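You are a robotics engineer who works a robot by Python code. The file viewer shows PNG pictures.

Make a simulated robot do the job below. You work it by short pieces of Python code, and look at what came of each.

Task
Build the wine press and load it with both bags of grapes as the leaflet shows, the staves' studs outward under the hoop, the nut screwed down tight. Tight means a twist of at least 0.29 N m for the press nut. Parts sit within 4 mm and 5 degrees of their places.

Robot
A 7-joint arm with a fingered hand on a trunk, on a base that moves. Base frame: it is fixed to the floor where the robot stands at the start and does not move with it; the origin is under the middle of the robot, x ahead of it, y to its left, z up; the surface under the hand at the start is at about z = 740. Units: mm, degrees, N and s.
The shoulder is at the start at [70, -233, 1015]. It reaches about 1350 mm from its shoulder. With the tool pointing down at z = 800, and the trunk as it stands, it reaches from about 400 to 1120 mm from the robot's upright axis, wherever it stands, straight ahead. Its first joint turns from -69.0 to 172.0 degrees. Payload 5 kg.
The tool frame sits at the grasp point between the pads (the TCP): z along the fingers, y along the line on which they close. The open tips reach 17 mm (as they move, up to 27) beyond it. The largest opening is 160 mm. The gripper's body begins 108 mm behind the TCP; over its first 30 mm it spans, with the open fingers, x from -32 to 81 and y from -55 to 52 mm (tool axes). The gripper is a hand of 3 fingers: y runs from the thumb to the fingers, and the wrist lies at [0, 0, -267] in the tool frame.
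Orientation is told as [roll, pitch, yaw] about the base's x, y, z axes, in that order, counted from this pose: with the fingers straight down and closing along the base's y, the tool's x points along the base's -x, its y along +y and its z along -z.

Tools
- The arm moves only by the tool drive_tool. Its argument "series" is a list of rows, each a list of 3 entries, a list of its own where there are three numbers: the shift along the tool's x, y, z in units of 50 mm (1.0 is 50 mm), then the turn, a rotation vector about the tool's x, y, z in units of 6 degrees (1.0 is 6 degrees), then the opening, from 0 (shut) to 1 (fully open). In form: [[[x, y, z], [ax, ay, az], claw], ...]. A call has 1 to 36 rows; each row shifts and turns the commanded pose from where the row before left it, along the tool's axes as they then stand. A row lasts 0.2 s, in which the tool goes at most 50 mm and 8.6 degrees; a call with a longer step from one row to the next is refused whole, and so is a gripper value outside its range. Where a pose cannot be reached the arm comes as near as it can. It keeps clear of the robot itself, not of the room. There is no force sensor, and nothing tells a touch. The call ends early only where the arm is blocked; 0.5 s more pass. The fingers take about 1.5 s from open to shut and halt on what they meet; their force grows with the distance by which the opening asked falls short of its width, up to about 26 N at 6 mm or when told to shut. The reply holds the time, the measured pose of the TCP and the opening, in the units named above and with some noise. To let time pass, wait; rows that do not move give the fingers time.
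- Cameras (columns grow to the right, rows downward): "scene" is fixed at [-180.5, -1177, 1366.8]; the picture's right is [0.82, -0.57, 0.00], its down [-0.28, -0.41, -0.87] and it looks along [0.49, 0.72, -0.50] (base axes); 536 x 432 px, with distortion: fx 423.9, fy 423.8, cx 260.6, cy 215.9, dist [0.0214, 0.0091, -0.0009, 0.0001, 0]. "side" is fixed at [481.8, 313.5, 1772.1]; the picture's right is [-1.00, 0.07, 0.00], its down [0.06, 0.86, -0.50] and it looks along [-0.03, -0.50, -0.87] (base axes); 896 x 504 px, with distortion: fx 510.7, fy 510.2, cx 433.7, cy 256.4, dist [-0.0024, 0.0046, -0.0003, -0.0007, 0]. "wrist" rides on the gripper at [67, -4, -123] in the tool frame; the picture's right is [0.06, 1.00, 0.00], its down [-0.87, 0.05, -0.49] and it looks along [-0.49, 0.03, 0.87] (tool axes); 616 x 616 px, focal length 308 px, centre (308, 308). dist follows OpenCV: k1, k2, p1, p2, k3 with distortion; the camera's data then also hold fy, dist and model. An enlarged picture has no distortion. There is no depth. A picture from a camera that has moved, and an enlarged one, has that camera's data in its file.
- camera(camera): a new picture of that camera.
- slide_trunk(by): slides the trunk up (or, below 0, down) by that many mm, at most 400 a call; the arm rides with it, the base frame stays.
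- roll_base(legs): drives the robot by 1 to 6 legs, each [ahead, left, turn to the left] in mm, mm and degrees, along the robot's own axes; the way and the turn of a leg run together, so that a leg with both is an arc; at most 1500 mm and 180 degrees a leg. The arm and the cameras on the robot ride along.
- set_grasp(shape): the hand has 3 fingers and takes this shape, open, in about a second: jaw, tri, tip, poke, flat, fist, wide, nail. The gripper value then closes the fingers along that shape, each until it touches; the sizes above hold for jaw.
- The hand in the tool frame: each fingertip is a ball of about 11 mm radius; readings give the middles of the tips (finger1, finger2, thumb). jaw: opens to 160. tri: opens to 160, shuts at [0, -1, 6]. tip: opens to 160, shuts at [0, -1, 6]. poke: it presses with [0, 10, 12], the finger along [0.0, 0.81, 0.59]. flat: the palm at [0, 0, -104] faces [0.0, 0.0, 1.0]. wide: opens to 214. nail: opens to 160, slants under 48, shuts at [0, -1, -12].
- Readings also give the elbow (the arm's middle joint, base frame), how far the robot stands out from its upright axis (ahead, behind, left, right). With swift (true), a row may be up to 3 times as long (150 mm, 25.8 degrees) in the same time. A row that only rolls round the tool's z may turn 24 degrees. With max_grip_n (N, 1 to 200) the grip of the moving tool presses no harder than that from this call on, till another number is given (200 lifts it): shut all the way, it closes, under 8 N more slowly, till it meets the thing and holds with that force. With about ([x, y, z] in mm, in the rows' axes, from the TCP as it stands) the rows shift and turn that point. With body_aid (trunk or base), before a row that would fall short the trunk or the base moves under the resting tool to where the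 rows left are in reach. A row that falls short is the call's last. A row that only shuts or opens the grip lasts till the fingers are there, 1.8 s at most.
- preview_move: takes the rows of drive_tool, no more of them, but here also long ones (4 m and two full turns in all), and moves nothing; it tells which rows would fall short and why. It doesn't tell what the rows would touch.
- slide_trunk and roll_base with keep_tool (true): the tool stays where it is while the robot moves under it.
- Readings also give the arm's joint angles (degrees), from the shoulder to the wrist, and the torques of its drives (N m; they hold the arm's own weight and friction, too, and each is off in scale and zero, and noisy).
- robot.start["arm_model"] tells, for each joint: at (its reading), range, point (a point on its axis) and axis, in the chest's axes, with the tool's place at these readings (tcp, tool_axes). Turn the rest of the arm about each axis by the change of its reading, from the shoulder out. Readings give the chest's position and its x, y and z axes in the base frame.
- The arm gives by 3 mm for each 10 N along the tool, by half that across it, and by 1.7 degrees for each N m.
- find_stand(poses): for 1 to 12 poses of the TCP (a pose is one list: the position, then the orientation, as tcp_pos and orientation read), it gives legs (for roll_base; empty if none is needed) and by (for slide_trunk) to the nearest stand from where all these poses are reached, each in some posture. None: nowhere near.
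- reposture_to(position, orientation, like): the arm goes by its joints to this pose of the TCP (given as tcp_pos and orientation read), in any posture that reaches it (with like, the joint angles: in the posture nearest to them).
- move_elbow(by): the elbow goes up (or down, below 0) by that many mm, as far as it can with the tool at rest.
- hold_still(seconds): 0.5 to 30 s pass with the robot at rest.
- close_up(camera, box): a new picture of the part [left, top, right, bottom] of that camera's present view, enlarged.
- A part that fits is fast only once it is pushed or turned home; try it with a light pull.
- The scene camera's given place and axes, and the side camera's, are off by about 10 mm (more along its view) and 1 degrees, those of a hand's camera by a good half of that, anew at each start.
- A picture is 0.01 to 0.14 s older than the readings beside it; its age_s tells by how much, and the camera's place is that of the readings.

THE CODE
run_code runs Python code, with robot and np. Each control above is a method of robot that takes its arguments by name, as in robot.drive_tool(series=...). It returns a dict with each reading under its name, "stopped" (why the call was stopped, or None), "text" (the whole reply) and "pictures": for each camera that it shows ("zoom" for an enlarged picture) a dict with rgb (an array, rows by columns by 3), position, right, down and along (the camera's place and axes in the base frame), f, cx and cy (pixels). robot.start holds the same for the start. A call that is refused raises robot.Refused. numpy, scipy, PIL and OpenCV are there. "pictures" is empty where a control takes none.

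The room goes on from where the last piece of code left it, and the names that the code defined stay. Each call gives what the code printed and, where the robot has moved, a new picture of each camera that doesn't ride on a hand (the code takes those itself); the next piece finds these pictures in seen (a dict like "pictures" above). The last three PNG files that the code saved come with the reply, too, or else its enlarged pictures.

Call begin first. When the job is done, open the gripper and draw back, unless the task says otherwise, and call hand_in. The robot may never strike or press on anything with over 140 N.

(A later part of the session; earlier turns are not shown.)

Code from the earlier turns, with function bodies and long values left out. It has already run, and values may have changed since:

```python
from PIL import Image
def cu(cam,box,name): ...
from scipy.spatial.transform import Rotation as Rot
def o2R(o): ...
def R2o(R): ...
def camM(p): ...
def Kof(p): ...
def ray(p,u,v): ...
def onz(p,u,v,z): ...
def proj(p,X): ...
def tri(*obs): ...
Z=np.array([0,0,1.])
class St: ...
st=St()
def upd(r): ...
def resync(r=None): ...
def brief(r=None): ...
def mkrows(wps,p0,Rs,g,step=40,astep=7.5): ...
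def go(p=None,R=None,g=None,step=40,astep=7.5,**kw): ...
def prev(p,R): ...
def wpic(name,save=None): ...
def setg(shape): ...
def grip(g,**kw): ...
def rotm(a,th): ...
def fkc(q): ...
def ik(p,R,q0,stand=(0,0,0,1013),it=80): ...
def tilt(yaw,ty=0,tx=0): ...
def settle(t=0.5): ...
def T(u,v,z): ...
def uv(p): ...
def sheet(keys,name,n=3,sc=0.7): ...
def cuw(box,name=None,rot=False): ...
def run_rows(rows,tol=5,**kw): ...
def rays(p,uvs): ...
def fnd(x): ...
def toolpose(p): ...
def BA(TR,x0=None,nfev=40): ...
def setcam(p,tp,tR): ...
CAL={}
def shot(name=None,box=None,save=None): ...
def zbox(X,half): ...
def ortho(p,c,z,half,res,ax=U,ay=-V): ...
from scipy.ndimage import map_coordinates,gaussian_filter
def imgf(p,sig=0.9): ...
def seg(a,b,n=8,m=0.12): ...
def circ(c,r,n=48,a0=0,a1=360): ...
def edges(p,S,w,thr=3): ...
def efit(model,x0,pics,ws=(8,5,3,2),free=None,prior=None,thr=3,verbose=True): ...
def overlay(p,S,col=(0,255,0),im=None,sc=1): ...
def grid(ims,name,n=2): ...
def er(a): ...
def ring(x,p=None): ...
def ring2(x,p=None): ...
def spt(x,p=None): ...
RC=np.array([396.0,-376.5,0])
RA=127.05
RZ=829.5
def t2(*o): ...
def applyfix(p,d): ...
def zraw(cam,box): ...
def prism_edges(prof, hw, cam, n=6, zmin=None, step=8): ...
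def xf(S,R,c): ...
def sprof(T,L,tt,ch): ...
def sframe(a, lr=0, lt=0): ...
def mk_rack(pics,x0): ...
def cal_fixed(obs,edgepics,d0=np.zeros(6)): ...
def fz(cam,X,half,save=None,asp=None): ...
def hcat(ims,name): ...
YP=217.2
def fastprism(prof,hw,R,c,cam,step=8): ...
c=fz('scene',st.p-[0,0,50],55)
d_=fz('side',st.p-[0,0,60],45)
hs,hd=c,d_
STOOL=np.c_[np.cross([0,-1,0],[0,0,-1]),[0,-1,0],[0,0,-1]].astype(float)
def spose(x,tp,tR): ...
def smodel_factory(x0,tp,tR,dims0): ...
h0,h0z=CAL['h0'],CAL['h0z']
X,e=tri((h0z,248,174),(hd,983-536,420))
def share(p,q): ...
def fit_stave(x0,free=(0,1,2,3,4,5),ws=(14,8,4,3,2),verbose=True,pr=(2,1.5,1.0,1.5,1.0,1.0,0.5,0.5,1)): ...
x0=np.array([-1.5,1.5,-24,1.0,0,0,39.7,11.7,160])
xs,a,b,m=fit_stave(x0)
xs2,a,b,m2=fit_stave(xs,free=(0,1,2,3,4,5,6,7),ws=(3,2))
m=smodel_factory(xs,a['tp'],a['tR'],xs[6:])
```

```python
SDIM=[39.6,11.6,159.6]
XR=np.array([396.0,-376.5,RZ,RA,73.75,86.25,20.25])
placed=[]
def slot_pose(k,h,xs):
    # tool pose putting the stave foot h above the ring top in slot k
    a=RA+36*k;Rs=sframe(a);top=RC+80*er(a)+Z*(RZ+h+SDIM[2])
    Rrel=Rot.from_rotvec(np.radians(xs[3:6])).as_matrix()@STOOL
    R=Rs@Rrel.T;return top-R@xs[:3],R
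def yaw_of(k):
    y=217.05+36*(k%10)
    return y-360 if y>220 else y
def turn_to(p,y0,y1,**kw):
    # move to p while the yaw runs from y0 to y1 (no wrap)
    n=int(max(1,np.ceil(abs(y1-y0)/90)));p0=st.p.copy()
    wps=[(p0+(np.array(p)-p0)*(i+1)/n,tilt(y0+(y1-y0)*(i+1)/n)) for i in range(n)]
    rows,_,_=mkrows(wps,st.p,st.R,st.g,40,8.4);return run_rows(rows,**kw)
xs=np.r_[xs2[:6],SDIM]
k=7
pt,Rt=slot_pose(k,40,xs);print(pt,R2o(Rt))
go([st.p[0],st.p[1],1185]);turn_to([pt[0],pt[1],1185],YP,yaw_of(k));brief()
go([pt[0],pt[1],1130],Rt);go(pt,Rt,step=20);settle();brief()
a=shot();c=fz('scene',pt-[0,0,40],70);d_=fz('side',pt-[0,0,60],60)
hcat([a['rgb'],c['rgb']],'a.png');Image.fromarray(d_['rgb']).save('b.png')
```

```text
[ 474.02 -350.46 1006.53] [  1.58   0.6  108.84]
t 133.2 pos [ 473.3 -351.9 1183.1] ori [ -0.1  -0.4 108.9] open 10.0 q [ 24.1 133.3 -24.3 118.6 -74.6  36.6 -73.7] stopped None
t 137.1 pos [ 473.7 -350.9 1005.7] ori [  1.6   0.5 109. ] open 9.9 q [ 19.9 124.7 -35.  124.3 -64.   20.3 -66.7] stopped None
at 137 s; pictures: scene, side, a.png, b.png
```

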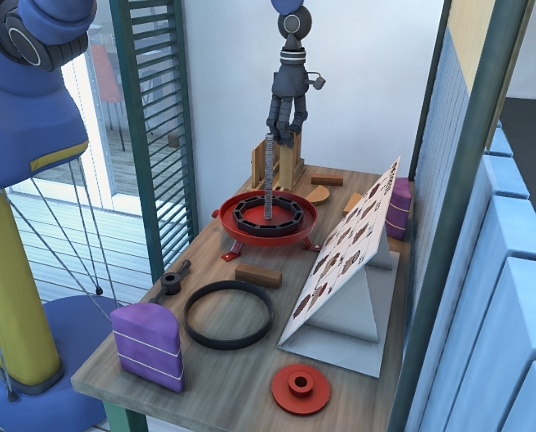

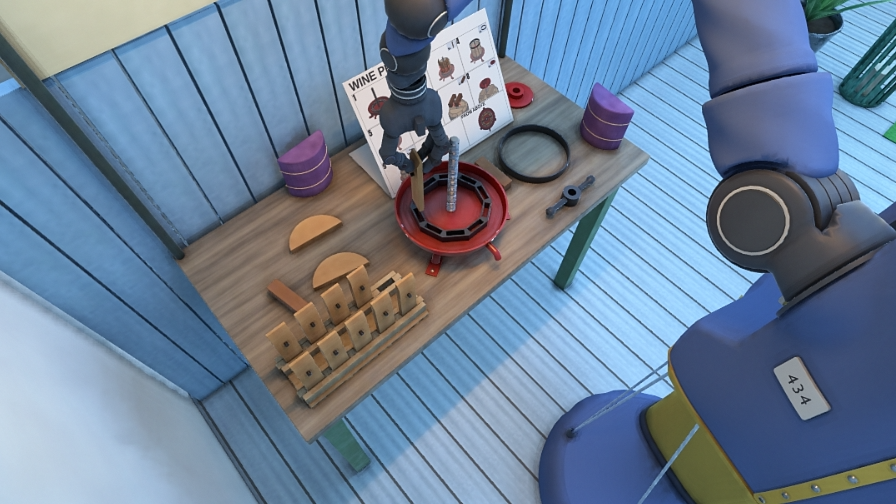

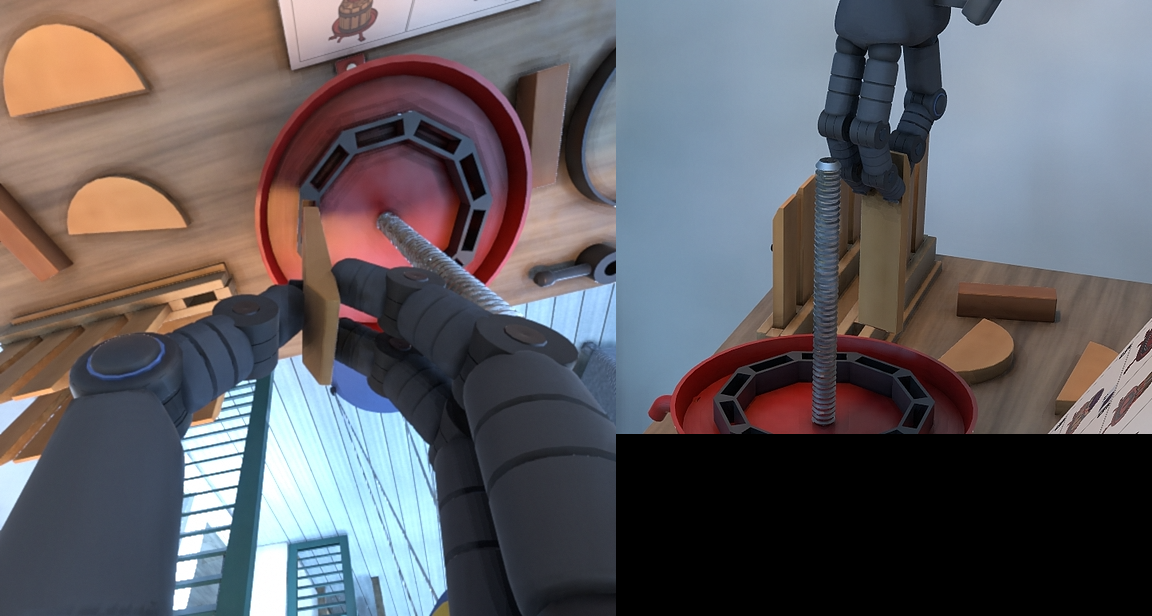

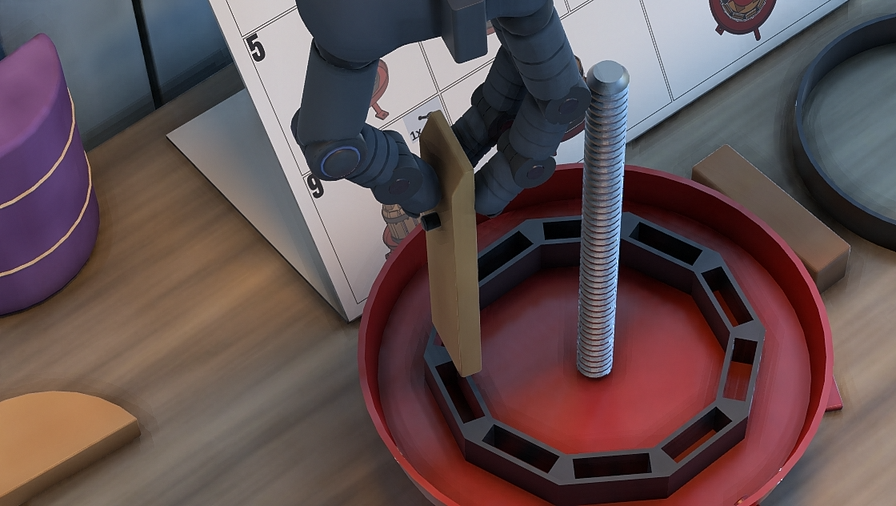

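```python
def on_tool_plane(p,u,v,axis,val,ref=None):
    ref=ref or p;o,d=ray(p,u,v);o=ref['tR'].T@(o-ref['tp']);d=ref['tR'].T@d;return o+d*(val-o[axis])/d[axis]
for xx in (26,28,30):
    print(on_tool_plane(a,523,334,0,xx),on_tool_plane(a,577,352,0,xx),on_tool_plane(d_,567,106,0,-xx,a),on_tool_plane(d_,590,100,0,-xx,a))
print('spindle in tool',a['tR'].T@(RC+Z*1020-a['tp']))
def ring_full(x):
    cx,cy,z,a0,ri,ro,hw=x[:7];S=[];c=np.array([cx,cy,z])
    for k in range(10):
        r=er(a0+36*k);t=er(a0+36*k+90)
        S+=[seg(c+r*ri-t*hw,c+r*ri+t*hw,12,.06),seg(c+r*ro-t*hw,c+r*ro+t*hw,12,.06),seg(c+r*ri+t*hw,c+r*ro+t*hw,5,.15),seg(c+r*ri-t*hw,c+r*ro-t*hw,5,.15)]
    return np.vstack(S)
RING0=ring_full(np.r_[0,0,0,0,XR[4:]])
def box_hit(cam,X,R,c,lo,hi):
    o=R.T@(cam-c);d=(X-c)@R-o
    with np.errstate(divide='ignore',invalid='ignore'):
        t1=(np.array(lo)-o)/d;t2_=(np.array(hi)-o)/d
    tn=np.minimum(t1,t2_).max(1);tf=np.maximum(t1,t2_).min(1)
    return (tn<tf)&(tn<1)&(tf>0)
def ring_vis(p,xs):
    S=xf(RING0,rotm(Z,np.radians(XR[3])),XR[:3]);cam=p['position'];hid=np.zeros(len(S),bool)
    for j in placed: hid|=box_hit(cam,S[:,:3],sframe(RA+36*j),RC+80*er(RA+36*j),[-22,-9,800],[22,15,970])
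    hid|=box_hit(cam,S[:,:3],np.eye(3),RC,[-12,-12,800],[12,12,1040])
    if xs is not None:
        R,c=spose(xs,p['tp'],p['tR']);hid|=box_hit(cam,S[:,:3],R,c,[-20.6,-6.6,-160.2],[20.6,6.6,1])
    cc=(S[:,:3]-cam)@camM(p);v=308+308.4*cc[:,1]/cc[:,2]
    return ~hid&(v<250)
def fit_ring(pics,xs,verbose=False):
    vis=ring_vis(pics[0],xs);S0_=RING0[vis]
    def m(x,p): return xf(S0_,rotm(Z,np.radians(x[3])),x[:3])
    x=efit(m,XR[:4],pics,ws=(7,4,3,2),prior=[1.5,1.5,0.8,0.15],verbose=verbose,thr=2)
    return x,m
def measure(k,xs,show=None,refit=True):
    a=shot(box=[210,185,420,395]);b=share(shot(box=[255,160,365,270]),a);c=share(shot(box=[285,40,515,270]),a)
    x=np.array(xs,float);m=smodel_factory(x.copy(),a['tp'],a['tR'],x[6:].copy())
    if refit: x=efit(m,x,[a,b],ws=(6,3,2),free=[0,1,2,3,4,5],prior=(.5,.5,.3,.5,.5,.5,1,1,1),verbose=False,thr=2)
    xr_,mr=fit_ring([c,b],x)
    R,top=spose(x,a['tp'],a['tR']);foot=top-R[:,2]*SDIM[2]
    az=xr_[3]+36*k;Rs=sframe(az);sc=xr_[:3]+80*er(az)
    e=Rs.T@(foot-sc);ang=np.degrees(Rot.from_matrix(Rs.T@R).as_rotvec())
    print('foot t,n,h',e,'ang',ang,'| inhand',x[:6],'| ring',xr_-XR[:4])
    if show:
        hcat([overlay(p,mr(xr_,p),(255,255,0),overlay(p,m(x,p))) for p in (b,c)],show)
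    return x,e,ang,Rs,foot-a['tp']
xs,e,ang,Rs,fo=measure(k,xs,'a.png')
```

```text
[ 26.    53.25 -48.88] [ 26.    62.35 -55.93] [-26.    51.23 -50.9 ] [-26.    62.45 -49.55]
[ 28.    50.44 -52.07] [ 28.    59.11 -58.79] [-28.    50.33 -53.4 ] [-28.    61.52 -52.06]
[ 30.    47.64 -55.26] [ 30.    55.88 -61.64] [-30.    49.44 -55.91] [-30.    60.59 -54.57]
spindle in tool [ -0.96  83.3  -12.76]
foot t,n,h [ 1.59  0.23 37.3 ] ang [-0.3  -0.63  1.18] | inhand [ -1.33   2.77 -20.98   1.27   0.12  -1.21] | ring [-0.37  0.09 -0.37  0.01]
at 137 s; pictures: a.png
```

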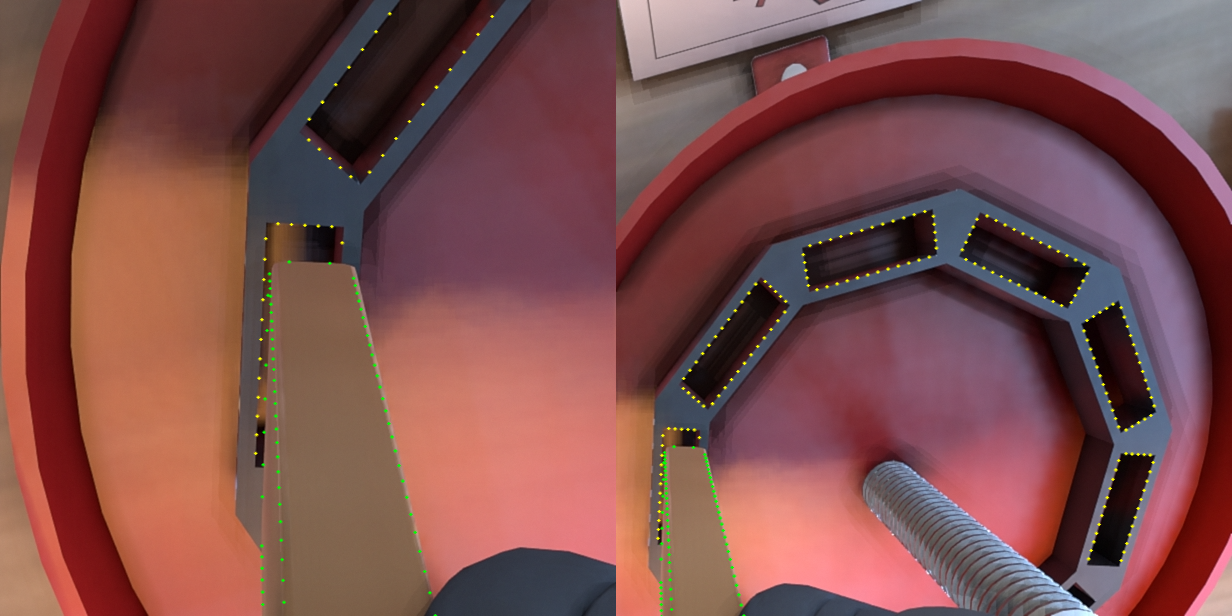

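```python
print(st.last['fingertips'],st.last['opening'])
xs3,a,b,m=fit_stave(xs,ws=(8,4,3,2))
hcat([overlay(a,m(xs3,a)),overlay(b,m(xs3,b))],'a.png')
d_=fz('side',pt-[0,0,60],45);c=fz('scene',pt-[0,0,60],45)
m=smodel_factory(xs3,a['tp'],a['tR'],xs3[6:])
for p in (c,d_):
    efit(m,xs3,[p],ws=(5,3,2),free=[0,1,2,3,4,5],prior=[1,1,1,1,1,1,1,1,3])
hcat([overlay(c,m(xs3,c)),overlay(d_,m(xs3,d_))],'b.png')
```

```text
[[15.0, 14.4, 4.9], [-15.5, 15.9, 5.1], [0.0, -13.8, 4.1]] 9.9
fit [ -1.6    2.81 -20.69   1.29   0.2   -1.09  39.6   11.6  159.6 ] n 186 med 0.44
fit [ -1.56   1.23 -21.64   1.84  -0.45  -1.07  39.6   11.6  159.6 ] n 117 med 0.3
fit [  1.72   2.38 -20.57   0.95  -0.29  -0.33  39.6   11.6  159.6 ] n 124 med 0.31
at 137 s; pictures: a.png, b.png
```

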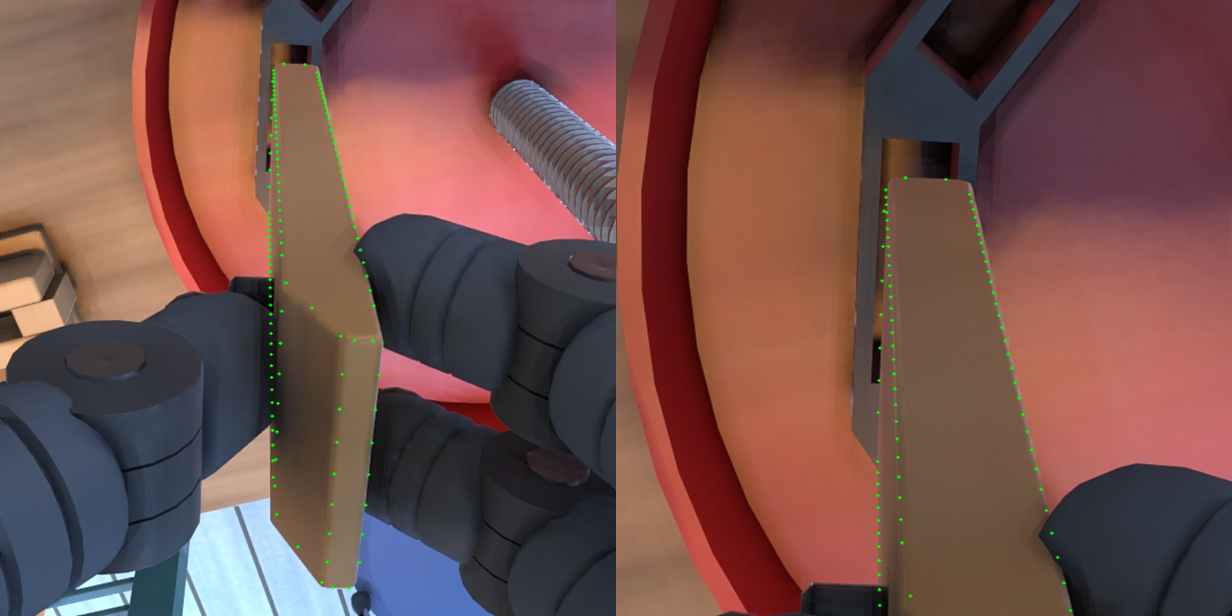

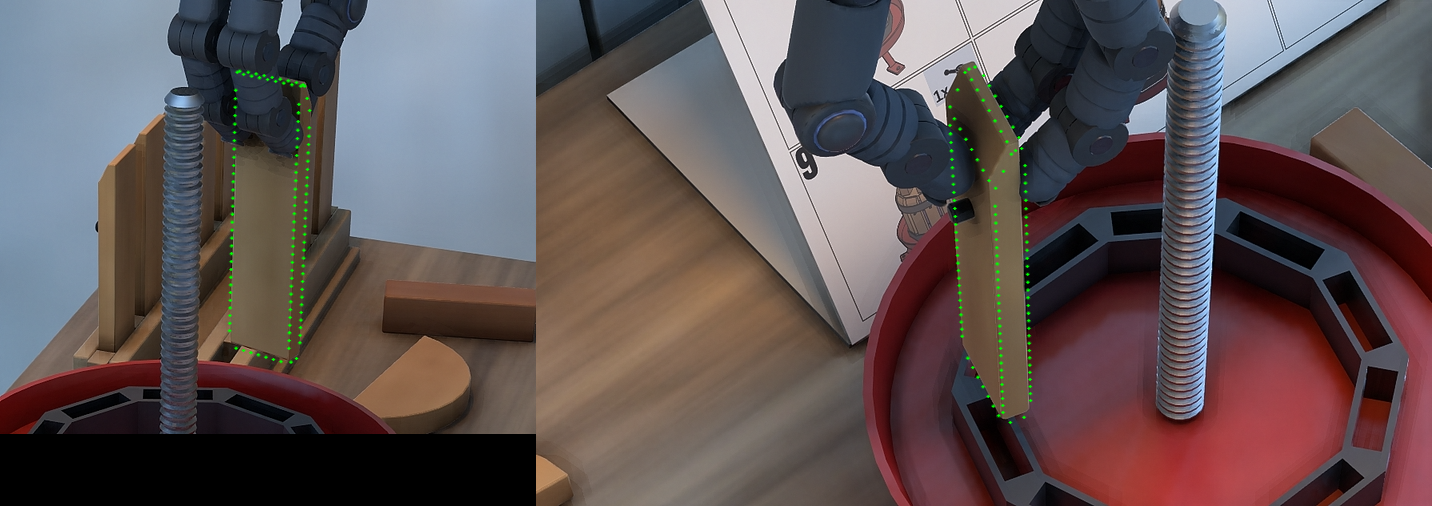

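```python
ZIN=-23.0
def measure(k,xs,show=None,refit=True,zfree=False):
    a=shot(box=[210,185,420,395]);b=share(shot(box=[255,160,365,270]),a);c=share(shot(box=[285,40,515,270]),a)
    x=np.array(xs,float);m=smodel_factory(x.copy(),a['tp'],a['tR'],x[6:].copy())
    if refit: x=efit(m,x,[a,b],ws=(8,4,2),free=[0,1,2,3,4,5] if zfree else [0,1,3,4,5],prior=(1,1,1,1,1,1,1,1,1),verbose=False,thr=2)
    xr_,mr=fit_ring([c,b],x)
    R,top=spose(x,a['tp'],a['tR']);foot=top-R[:,2]*SDIM[2]
    az=xr_[3]+36*k;Rs=sframe(az);sc=xr_[:3]+80*er(az)
    e=Rs.T@(foot-sc);ang=np.degrees(Rot.from_matrix(Rs.T@R).as_rotvec())
    print('foot t,n,h',e,'ang',ang,'| inhand',x[:6],'| ring',xr_-XR[:4])
    st.meas=(a,b,c)
    if show:
        hcat([overlay(b,mr(xr_,b),(255,255,0),overlay(b,m(x,b))),b['rgb'],overlay(a,m(x,a))],show)
    return x,e,ang,Rs,foot-a['tp']
def correct(e,ang,Rs,fo,h,gain=1.0,rot=True):
    dR=Rot.from_rotvec(-Rs@np.radians(ang)*(gain if rot else 0)).as_matrix()
    dp=Rs@np.array([-e[0]*gain,-e[1]*gain,h-e[2]])
    go(st.p+dp+fo-dR@fo,dR@st.R,step=12);settle()
xs[2]=ZIN
xs,e,ang,Rs,fo=measure(k,xs)
correct(e,ang,Rs,fo,5)
for i in range(3):
    xs,e,ang,Rs,fo=measure(k,xs,'a.png')
    if np.abs(e[:2]).max()<0.15: break
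    correct(e,ang,Rs,fo,3,rot=(i==0))
xs,e,ang,Rs,fo=measure(k,xs,'a.png')
d_=fz('side',RC+80*er(RA+36*k)+Z*RZ,42);c=fz('scene',RC+80*er(RA+36*k)+Z*RZ,36)
hcat([c['rgb'],d_['rgb']],'b.png')
```

```text
foot t,n,h [ 1.12  0.12 39.31] ang [-0.44 -0.38  0.88] | inhand [ -1.08   2.53 -23.     1.13  -0.13  -0.91] | ring [-0.37  0.09 -0.37  0.01]
foot t,n,h [0.18 0.86 4.9 ] ang [ 0.17  0.1  -0.28] | inhand [ -1.     2.44 -23.     1.08   0.2   -0.78] | ring [ 0.57  0.68 -0.44  0.  ]
foot t,n,h [ 0.34 -1.94  3.08] ang [-0.41 -0.21 -0.03] | inhand [ -0.79   2.44 -23.     1.06   0.18  -0.54] | ring [-0.04 -0.19 -0.22  0.11]
foot t,n,h [0.4  0.28 3.58] ang [-0.33 -0.32  0.13] | inhand [ -0.78   2.49 -23.     1.11   0.35  -0.71] | ring [ 0.    0.02 -0.08  0.08]
foot t,n,h [-0.25  0.08  2.88] ang [-0.33 -0.38  0.1 ] | inhand [ -0.96   2.46 -23.     1.1    0.42  -0.65] | ring [0.01 0.06 0.12 0.06]
at 142 s; pictures: scene, side, a.png, b.png
```

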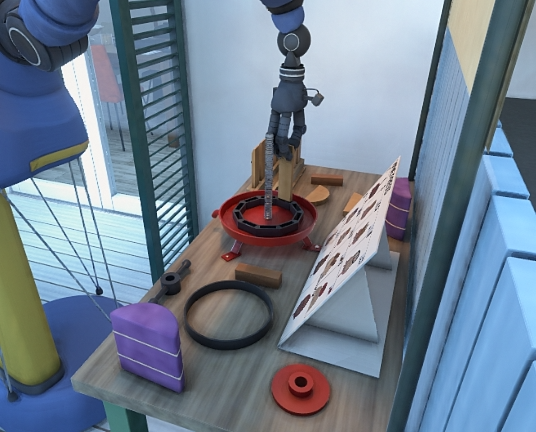

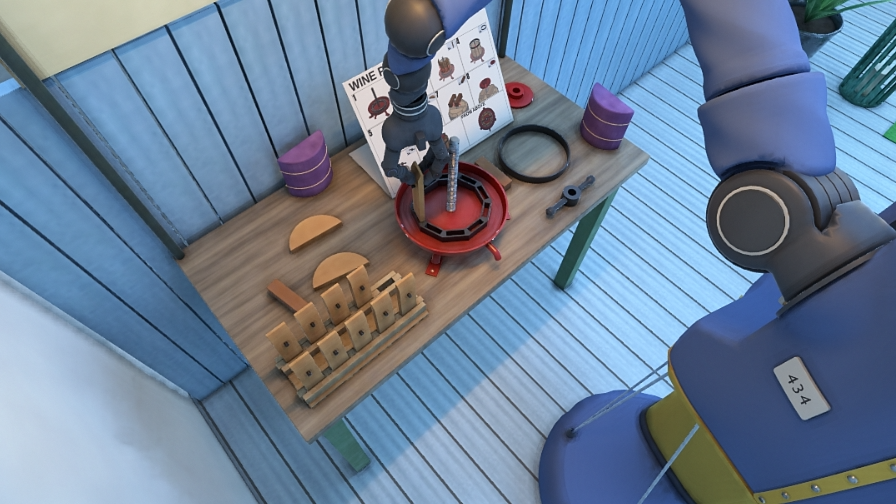

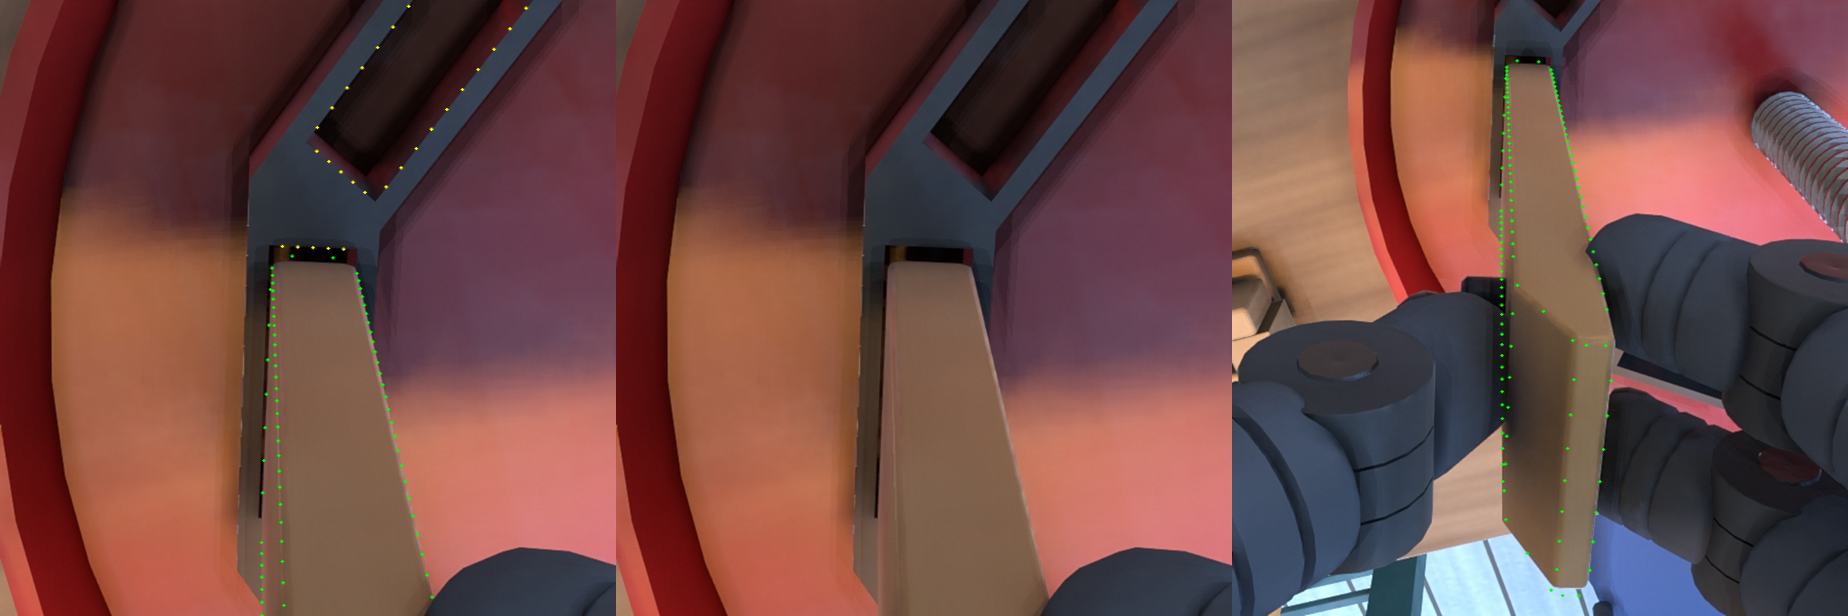

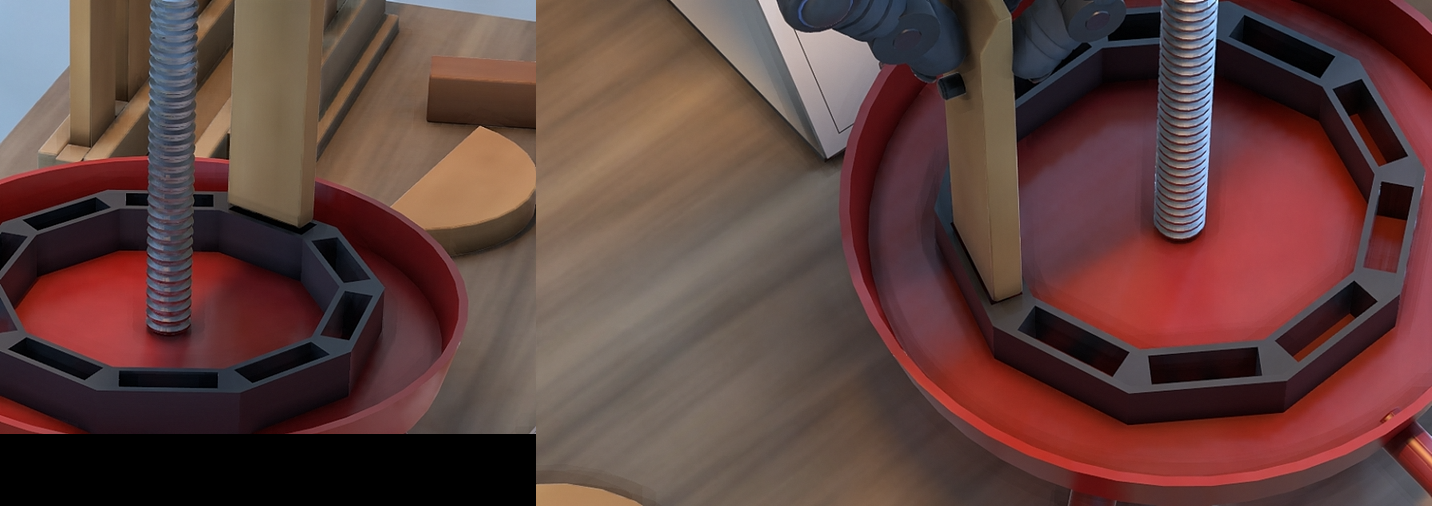

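```python
def stave_pts(camloc):
    W,Tt,L=SDIM;hw=W/2;h=Tt/2;S=[]
    # local frame: t,n,z ; the camera is on the +t side
    S.append(seg([hw-0.25,-h,-L+0.25],[hw-0.25,h,-L+0.25],14,0.2))      # foot, near edge
    S.append(seg([hw-.5,-h,-L],[hw-.5,-h,-50],22,0.02))                 # plain face, near edge
    tl=-hw+.5 if camloc[1]>h else hw-.5
    S.append(seg([tl,h,-L],[tl,h,-110 if tl<0 else -70],14,0.03))       # stud face outline
    S.append(seg([-hw,-h,-.4],[hw,-h,-.4],14,0.1))                      # top, plain side
    S.append(seg([-hw+.3,-h,-.3],[-hw+.3,-h+4.5,-.3],6,0.25))           # top, far edge
    S.append(seg([-hw+.3,-h+4.5,-.3],[-hw+.3,h,-17],8,0.15))            # bevel, far edge
    S.append(seg([-hw,h,-17],[-hw+14,h,-17],5,0.1))                     # bevel foot
    S.append(seg([hw-.3,-h,-.3],[hw-.3,-h+4.5,-.3],4,0.25))             # top near crease
    return np.vstack(S)
def edges(p,S,w,thr=3,pw=1.0):
    a=proj(p,S[:,:3]);b=proj(p,S[:,:3]+0.5*S[:,3:6]);t=b-a;t/=np.linalg.norm(t,axis=1)[:,None]+1e-12;n=np.c_[-t[:,1],t[:,0]]
    s=np.arange(-w-1,w+1.01,0.25);I=imgf(p);v=0
    for o in (-1.5,0,1.5):
        P=a[:,None]+n[:,None]*s[None,:,None]+t[:,None]*o
        v=v+np.stack([map_coordinates(I[...,c],[P[...,1],P[...,0]],order=1,mode='nearest') for c in range(3)],-1)/3
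    g=np.linalg.norm(v[:,4:]-v[:,:-4],axis=-1);s=s[2:-2]
    lm=np.zeros_like(g,bool);lm[:,1:-1]=(g[:,1:-1]>=g[:,:-2])&(g[:,1:-1]>=g[:,2:])
    sc=np.where(lm,g**pw*np.exp(-0.5*(s/(w*1.0))**2),0);j=sc.argmax(1);ii=np.arange(len(j))
    H,Wd=I.shape[:2]
    ok=(g[ii,j]>thr)&(sc[ii,j]>0)&(a[:,0]>3)&(a[:,1]>3)&(a[:,0]<Wd-3)&(a[:,1]<H-3)
    return a+n*s[j][:,None],n,ok
def sfit(xs,a,b,ws=(14,8,4,3),zs=0.7):
    x=np.array(xs,float)
    for rep in range(2):
        R,c=spose(x,a['tp'],a['tR']);P=stave_pts(R.T@(a['position']-c))
        def m(x,p): return xf(P,*spose(x,a['tp'],a['tR']))
        x=efit(m,x,[a,b],ws=ws if rep==0 else (3,),free=[0,1,2,3,4,5],prior=(2,2,zs,2,2,1,1,1,1),verbose=False,thr=3)
    return x,m
def measure(k,xs,show=None,refit=True):
    a=shot(box=[210,185,420,395]);b=share(shot(box=[255,160,365,270]),a);c=share(shot(box=[285,40,515,270]),a)
    x,m=sfit(xs,a,b)
    if not refit: x=np.array(xs)
    xr_,mr=fit_ring([c,b],x)
    R,top=spose(x,a['tp'],a['tR']);foot=top-R[:,2]*SDIM[2]
    az=xr_[3]+36*k;Rs=sframe(az);sc=xr_[:3]+80*er(az)
    e=Rs.T@(foot-sc);ang=np.degrees(Rot.from_matrix(Rs.T@R).as_rotvec())
    print('foot t,n,h',e,'ang',ang,'| inhand',x[:6],'| ring',xr_-XR[:4])
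    st.meas=(a,b,c)
    if show:
        hcat([overlay(b,mr(xr_,b),(255,255,0),overlay(b,m(x,b))),b['rgb'],overlay(a,m(x,a))],show)
    return x,e,ang,Rs,foot-a['tp']
xs,e,ang,Rs,fo=measure(k,xs)
xs,e,ang,Rs,fo=measure(k,xs,'a.png')
```

```text
foot t,n,h [-0.7  -0.06  2.7 ] ang [-0.37  0.07 -0.16] | inhand [ -0.14   2.46 -22.83   1.06  -0.04  -0.39] | ring [0.02 0.06 0.12 0.06]
foot t,n,h [-0.58 -0.03  3.39] ang [-0.44  0.28 -0.1 ] | inhand [  0.56   2.28 -23.52   0.99  -0.25  -0.46] | ring [0.01 0.06 0.12 0.06]
at 142 s; pictures: a.png
```

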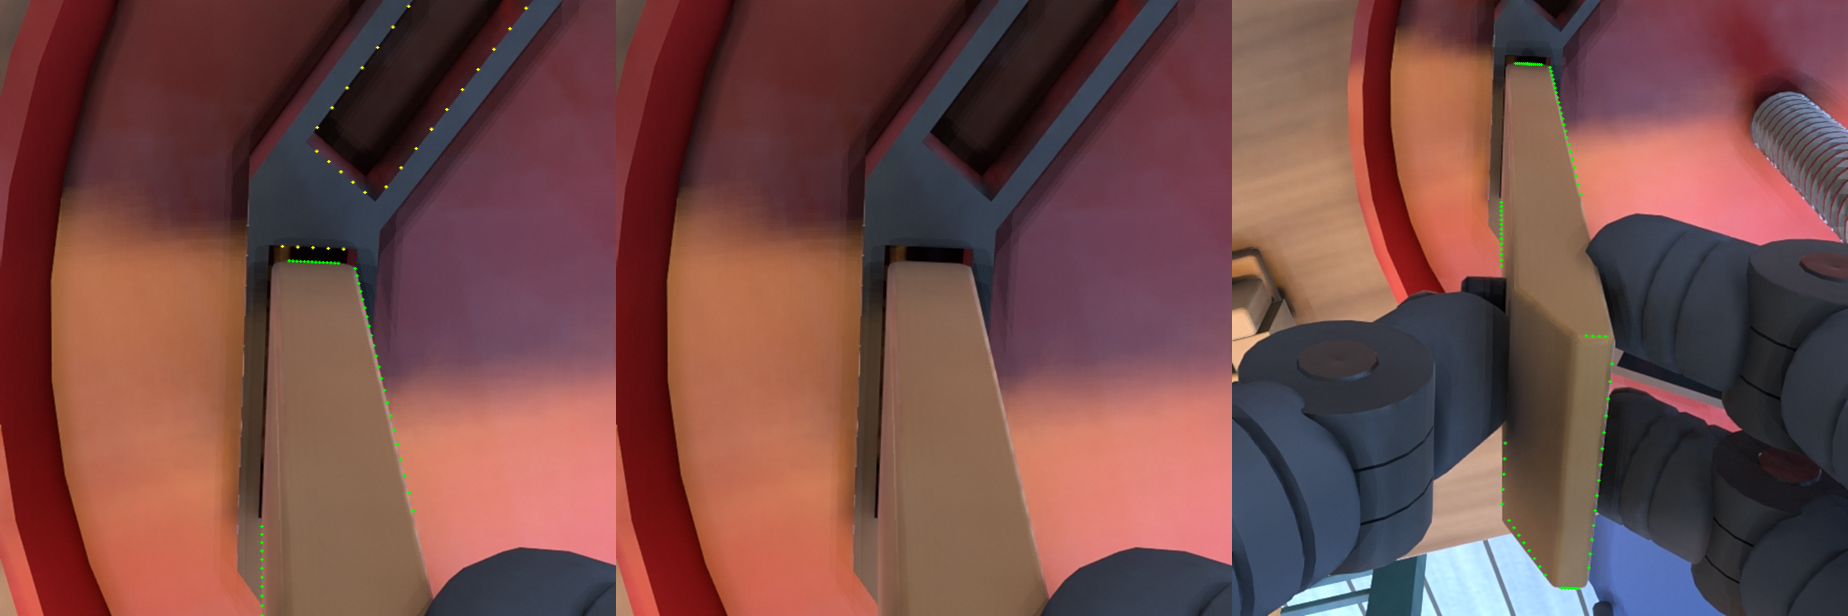

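```python
for i in range(3):
    correct(e,ang,Rs,fo,2,rot=False)
    xs[2]=ZIN;xs,e,ang,Rs,fo=measure(k,xs)
    if np.abs(e[:2]).max()<0.2: break
go(st.p-[0,0,e[2]+4],step=2);settle();brief();print(st.mp-st.p)
xs_,e,ang,Rs,fo=measure(k,xs,'a.png',refit=False)
d_=fz('side',RC+80*er(RA+36*k)+Z*RZ,42);c=fz('scene',RC+80*er(RA+36*k)+Z*RZ,36)
hcat([c['rgb'],d_['rgb']],'b.png')
```

```text
foot t,n,h [ 0.44 -0.22  1.5 ] ang [-0.44  0.07 -0.25] | inhand [ -0.14   2.38 -22.84   1.02  -0.05  -0.33] | ring [-0.61 -0.11  0.63  0.09]
foot t,n,h [-0.55  0.3   2.37] ang [-0.47  0.27 -0.11] | inhand [  0.57   2.24 -23.51   0.97  -0.26  -0.45] | ring [ 0.08  0.23 -0.27  0.08]
foot t,n,h [ 0.45 -0.09  2.53] ang [-0.46  0.25 -0.14] | inhand [  0.56   2.24 -23.5    0.98  -0.25  -0.44] | ring [-0.24 -0.23  0.25  0.11]
t 146.7 pos [ 474.1 -350.3  961.5] ori [  1.5   0.  108.6] open 9.5 q [ 19.6 121.8 -38.2 124.4 -61.9  16.4 -66. ] stopped None
[ 0.31 -0.43 -0.39]
foot t,n,h [ 0.63 -0.46 -4.39] ang [-0.44  0.23 -0.15] | inhand [  0.56   2.24 -23.5    0.98  -0.25  -0.44] | ring [0.4  0.62 0.06 0.11]
at 147 s; pictures: scene, side, a.png, b.png
```

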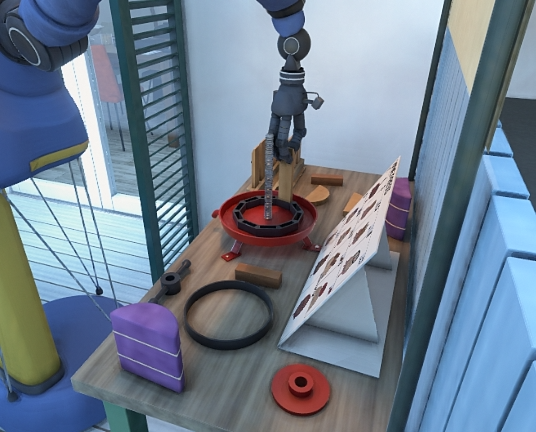

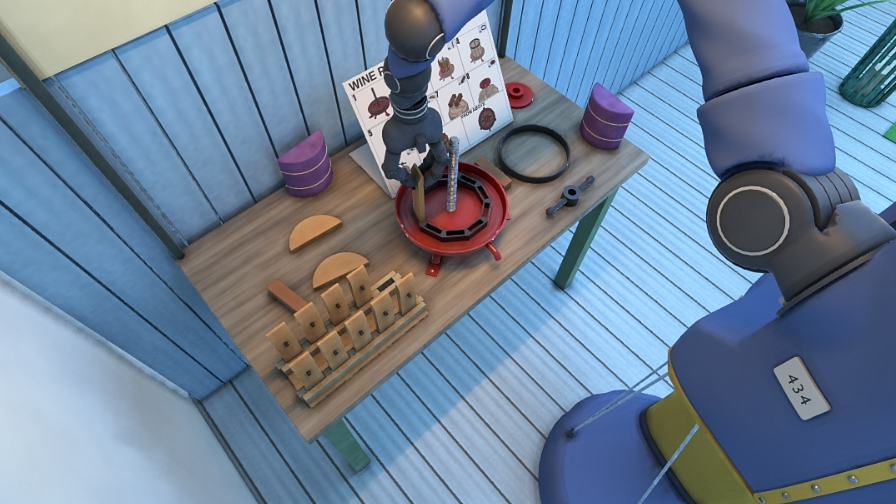

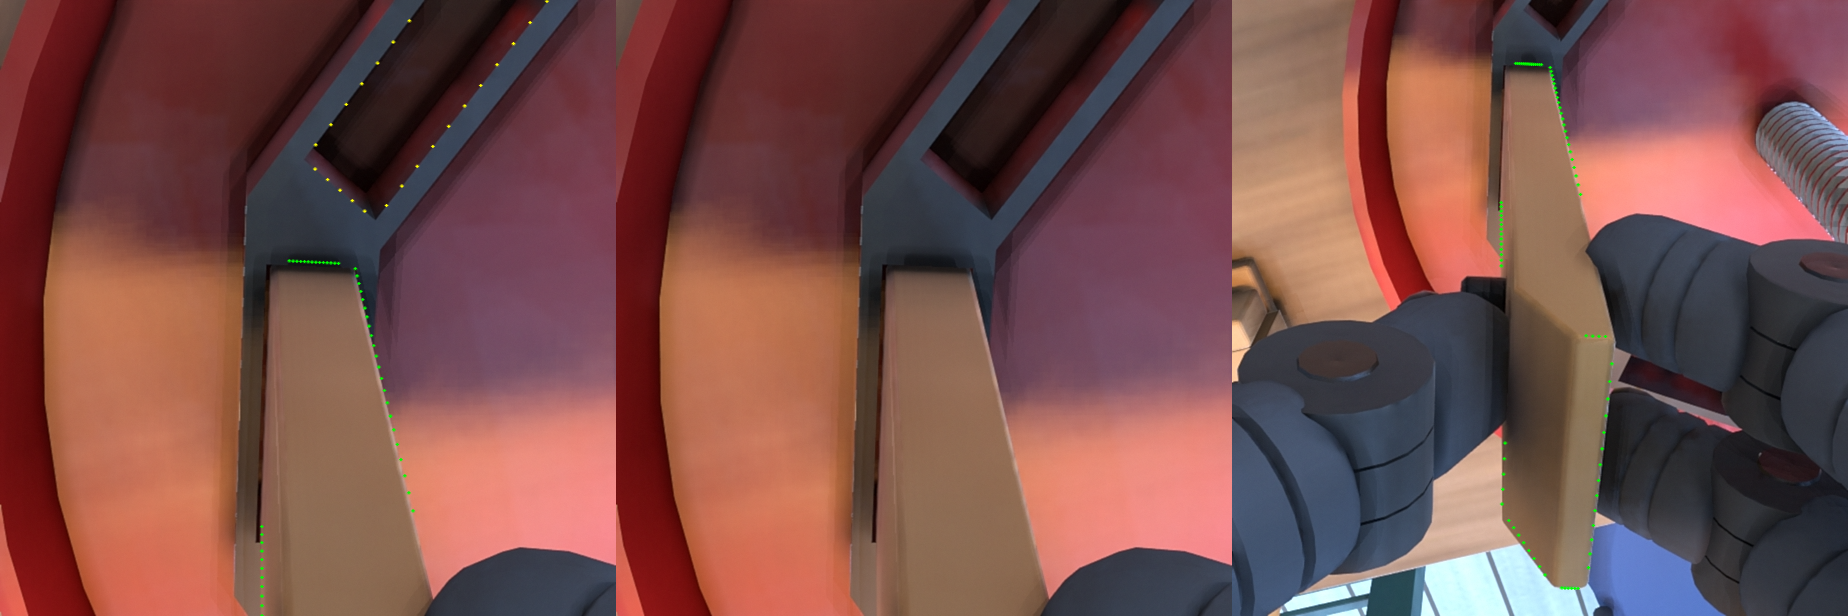

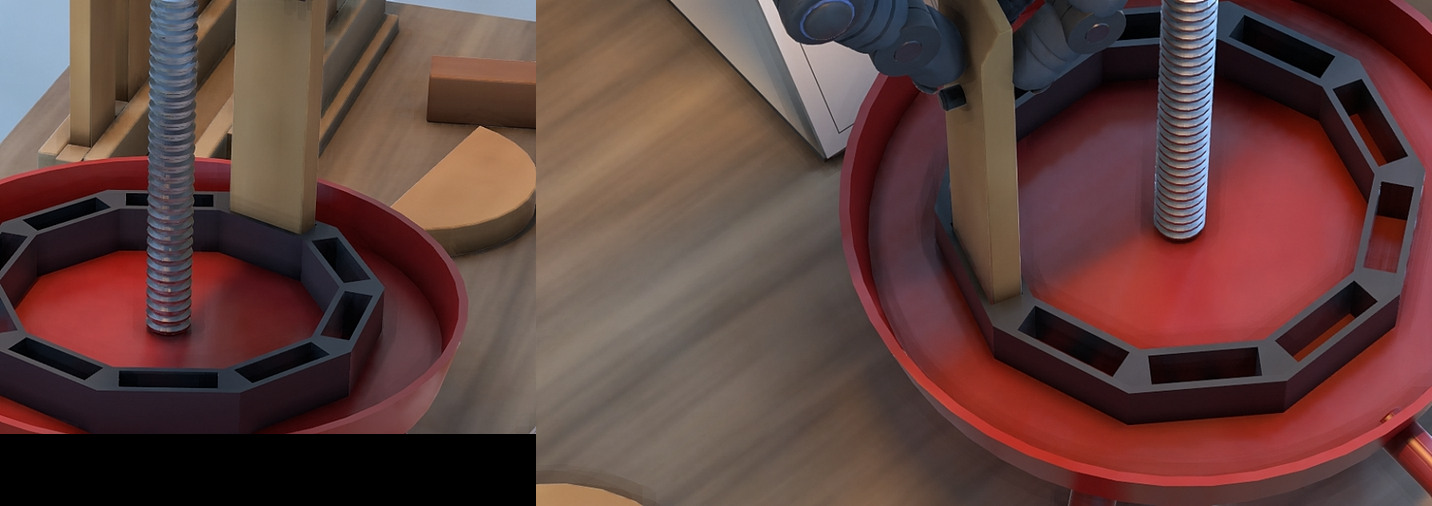

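```python
def ringh(xs,k):
    c=shot(box=[285,40,515,270]);xr_,mr=fit_ring([c],xs)
    R,top=spose(xs,c['tp'],c['tR']);foot=top-R[:,2]*SDIM[2];az=xr_[3]+36*k
    return sframe(az).T@(foot-xr_[:3]-80*er(az))
go(st.p-[0,0,14]+Rs@[-0.3,0.2,0],step=4);settle();print(st.p[2],st.mp[2],ringh(xs,k),st.last['joint torques'])
for i in range(6):
    go(st.p-[0,0,2],step=2);settle();h=ringh(xs,k);print(st.p[2],st.mp[2],h,h[2]-st.p[2]+966,st.last['joint torques'])
    if h[2]-st.p[2]+966>1.5: break
xs_,e,ang,Rs,fo=measure(k,xs,'a.png',refit=False)
```

```text
947.8867207952994 946.5 [ -0.23  -0.23 -18.26] [10.24, 37.48, 13.02, -6.32, 0.09, -0.07, 0.62]
945.8867207952994 944.3 [  0.02   0.09 -20.16] -0.04287289831995622 [10.9, 38.23, 12.64, -6.77, 0.06, -0.09, 0.57]
943.8867207952994 943.6 [ -0.14  -0.14 -20.83] 1.282743164684689 [8.64, 36.9, 11.34, -5.49, 0.24, 0.19, 0.53]
941.8867207952994 943.0 [  0.03  -0.17 -21.08] 3.037304757827769 [7.67, 34.6, 10.34, -4.7, 0.45, 0.2, 0.57]
foot t,n,h [  0.02  -0.17 -21.11] ang [-0.43  0.19 -0.11] | inhand [  0.56   2.24 -23.5    0.98  -0.25  -0.44] | ring [-1.    0.6  -1.    0.03]
at 151 s; pictures: scene, side, a.png
```

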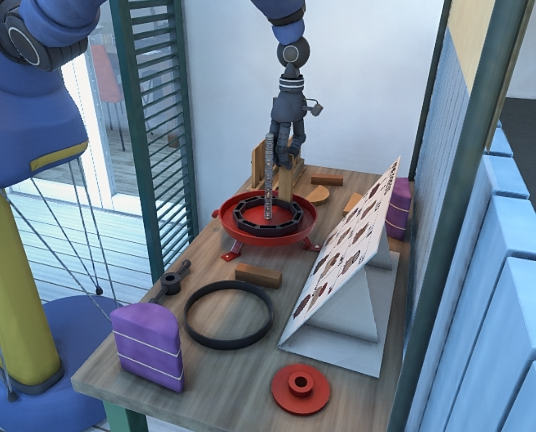

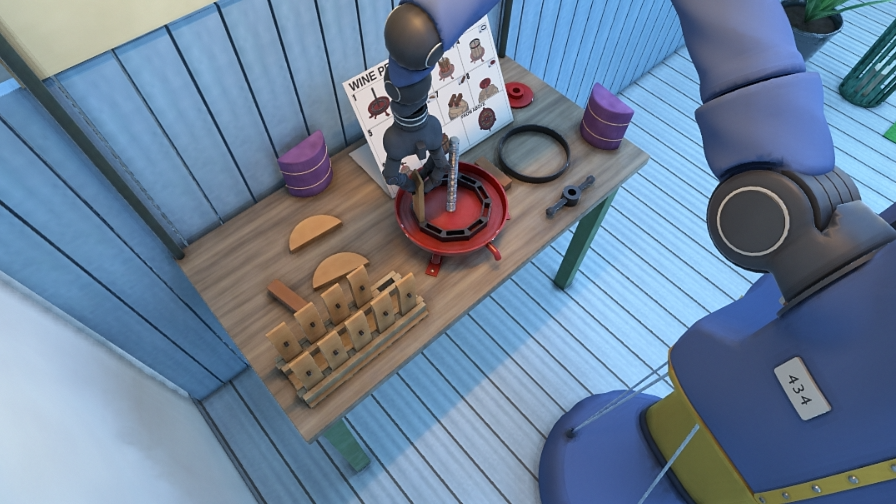

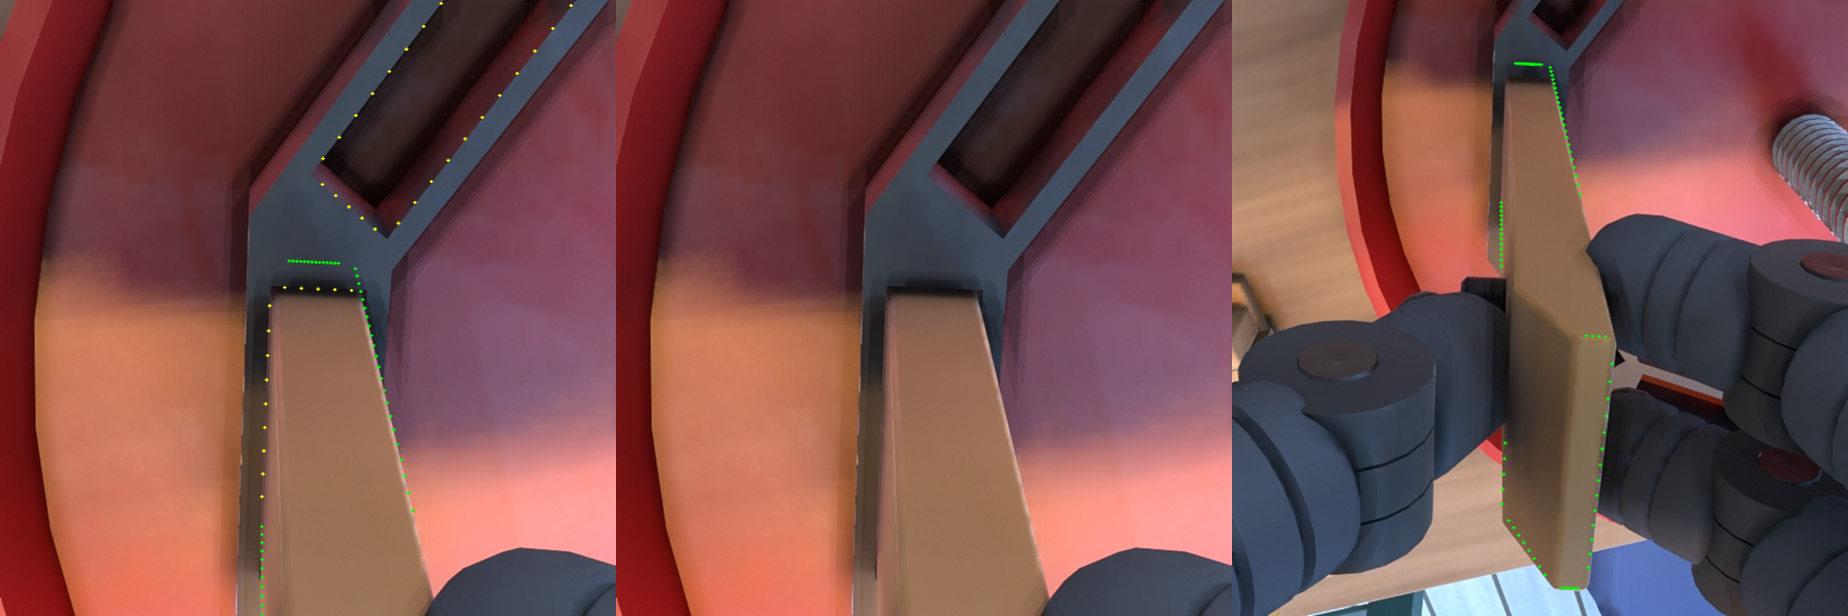

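```python
go(st.p+[0,0,2.5],step=3)
grip(0.14);brief()
go(st.p+[0,0,45],step=12);go(st.p+[0,0,100]);settle()
placed.append(7)
def decagon(r,z):
    S=[]
    for j in range(10):
        a=RA+36*j;S.append(seg(RC+Z*z+r*er(a)-er(a+90)*r*0.3249,RC+Z*z+r*er(a)+er(a+90)*r*0.3249,5))
    return np.vstack(S)
def placed_model(j,p,lr=0):
    return fastprism(sprof(11.6,139,4.5,17),19.8,sframe(RA+36*j),RC+80*er(RA+36*j)+Z*(RZ-20.3+159.6),p['position'])
d_=fz('side',RC+Z*870,55);c=fz('scene',RC+Z*890,60)
hcat([overlay(p,np.vstack([decagon(70.5,RZ),decagon(70.5,RZ-20.3),placed_model(7,p)])) for p in (c,d_)],'b.png')
shot(save='a.png')
```

```text
t 152.9 pos [ 473.3 -350.5  944.8] ori [  1.5   0.  108.6] open 23.7 q [ 19.1 120.6 -39.  124.5 -61.3  14.7 -65.8] stopped None
at 156 s; pictures: scene, side, b.png, a.png
```

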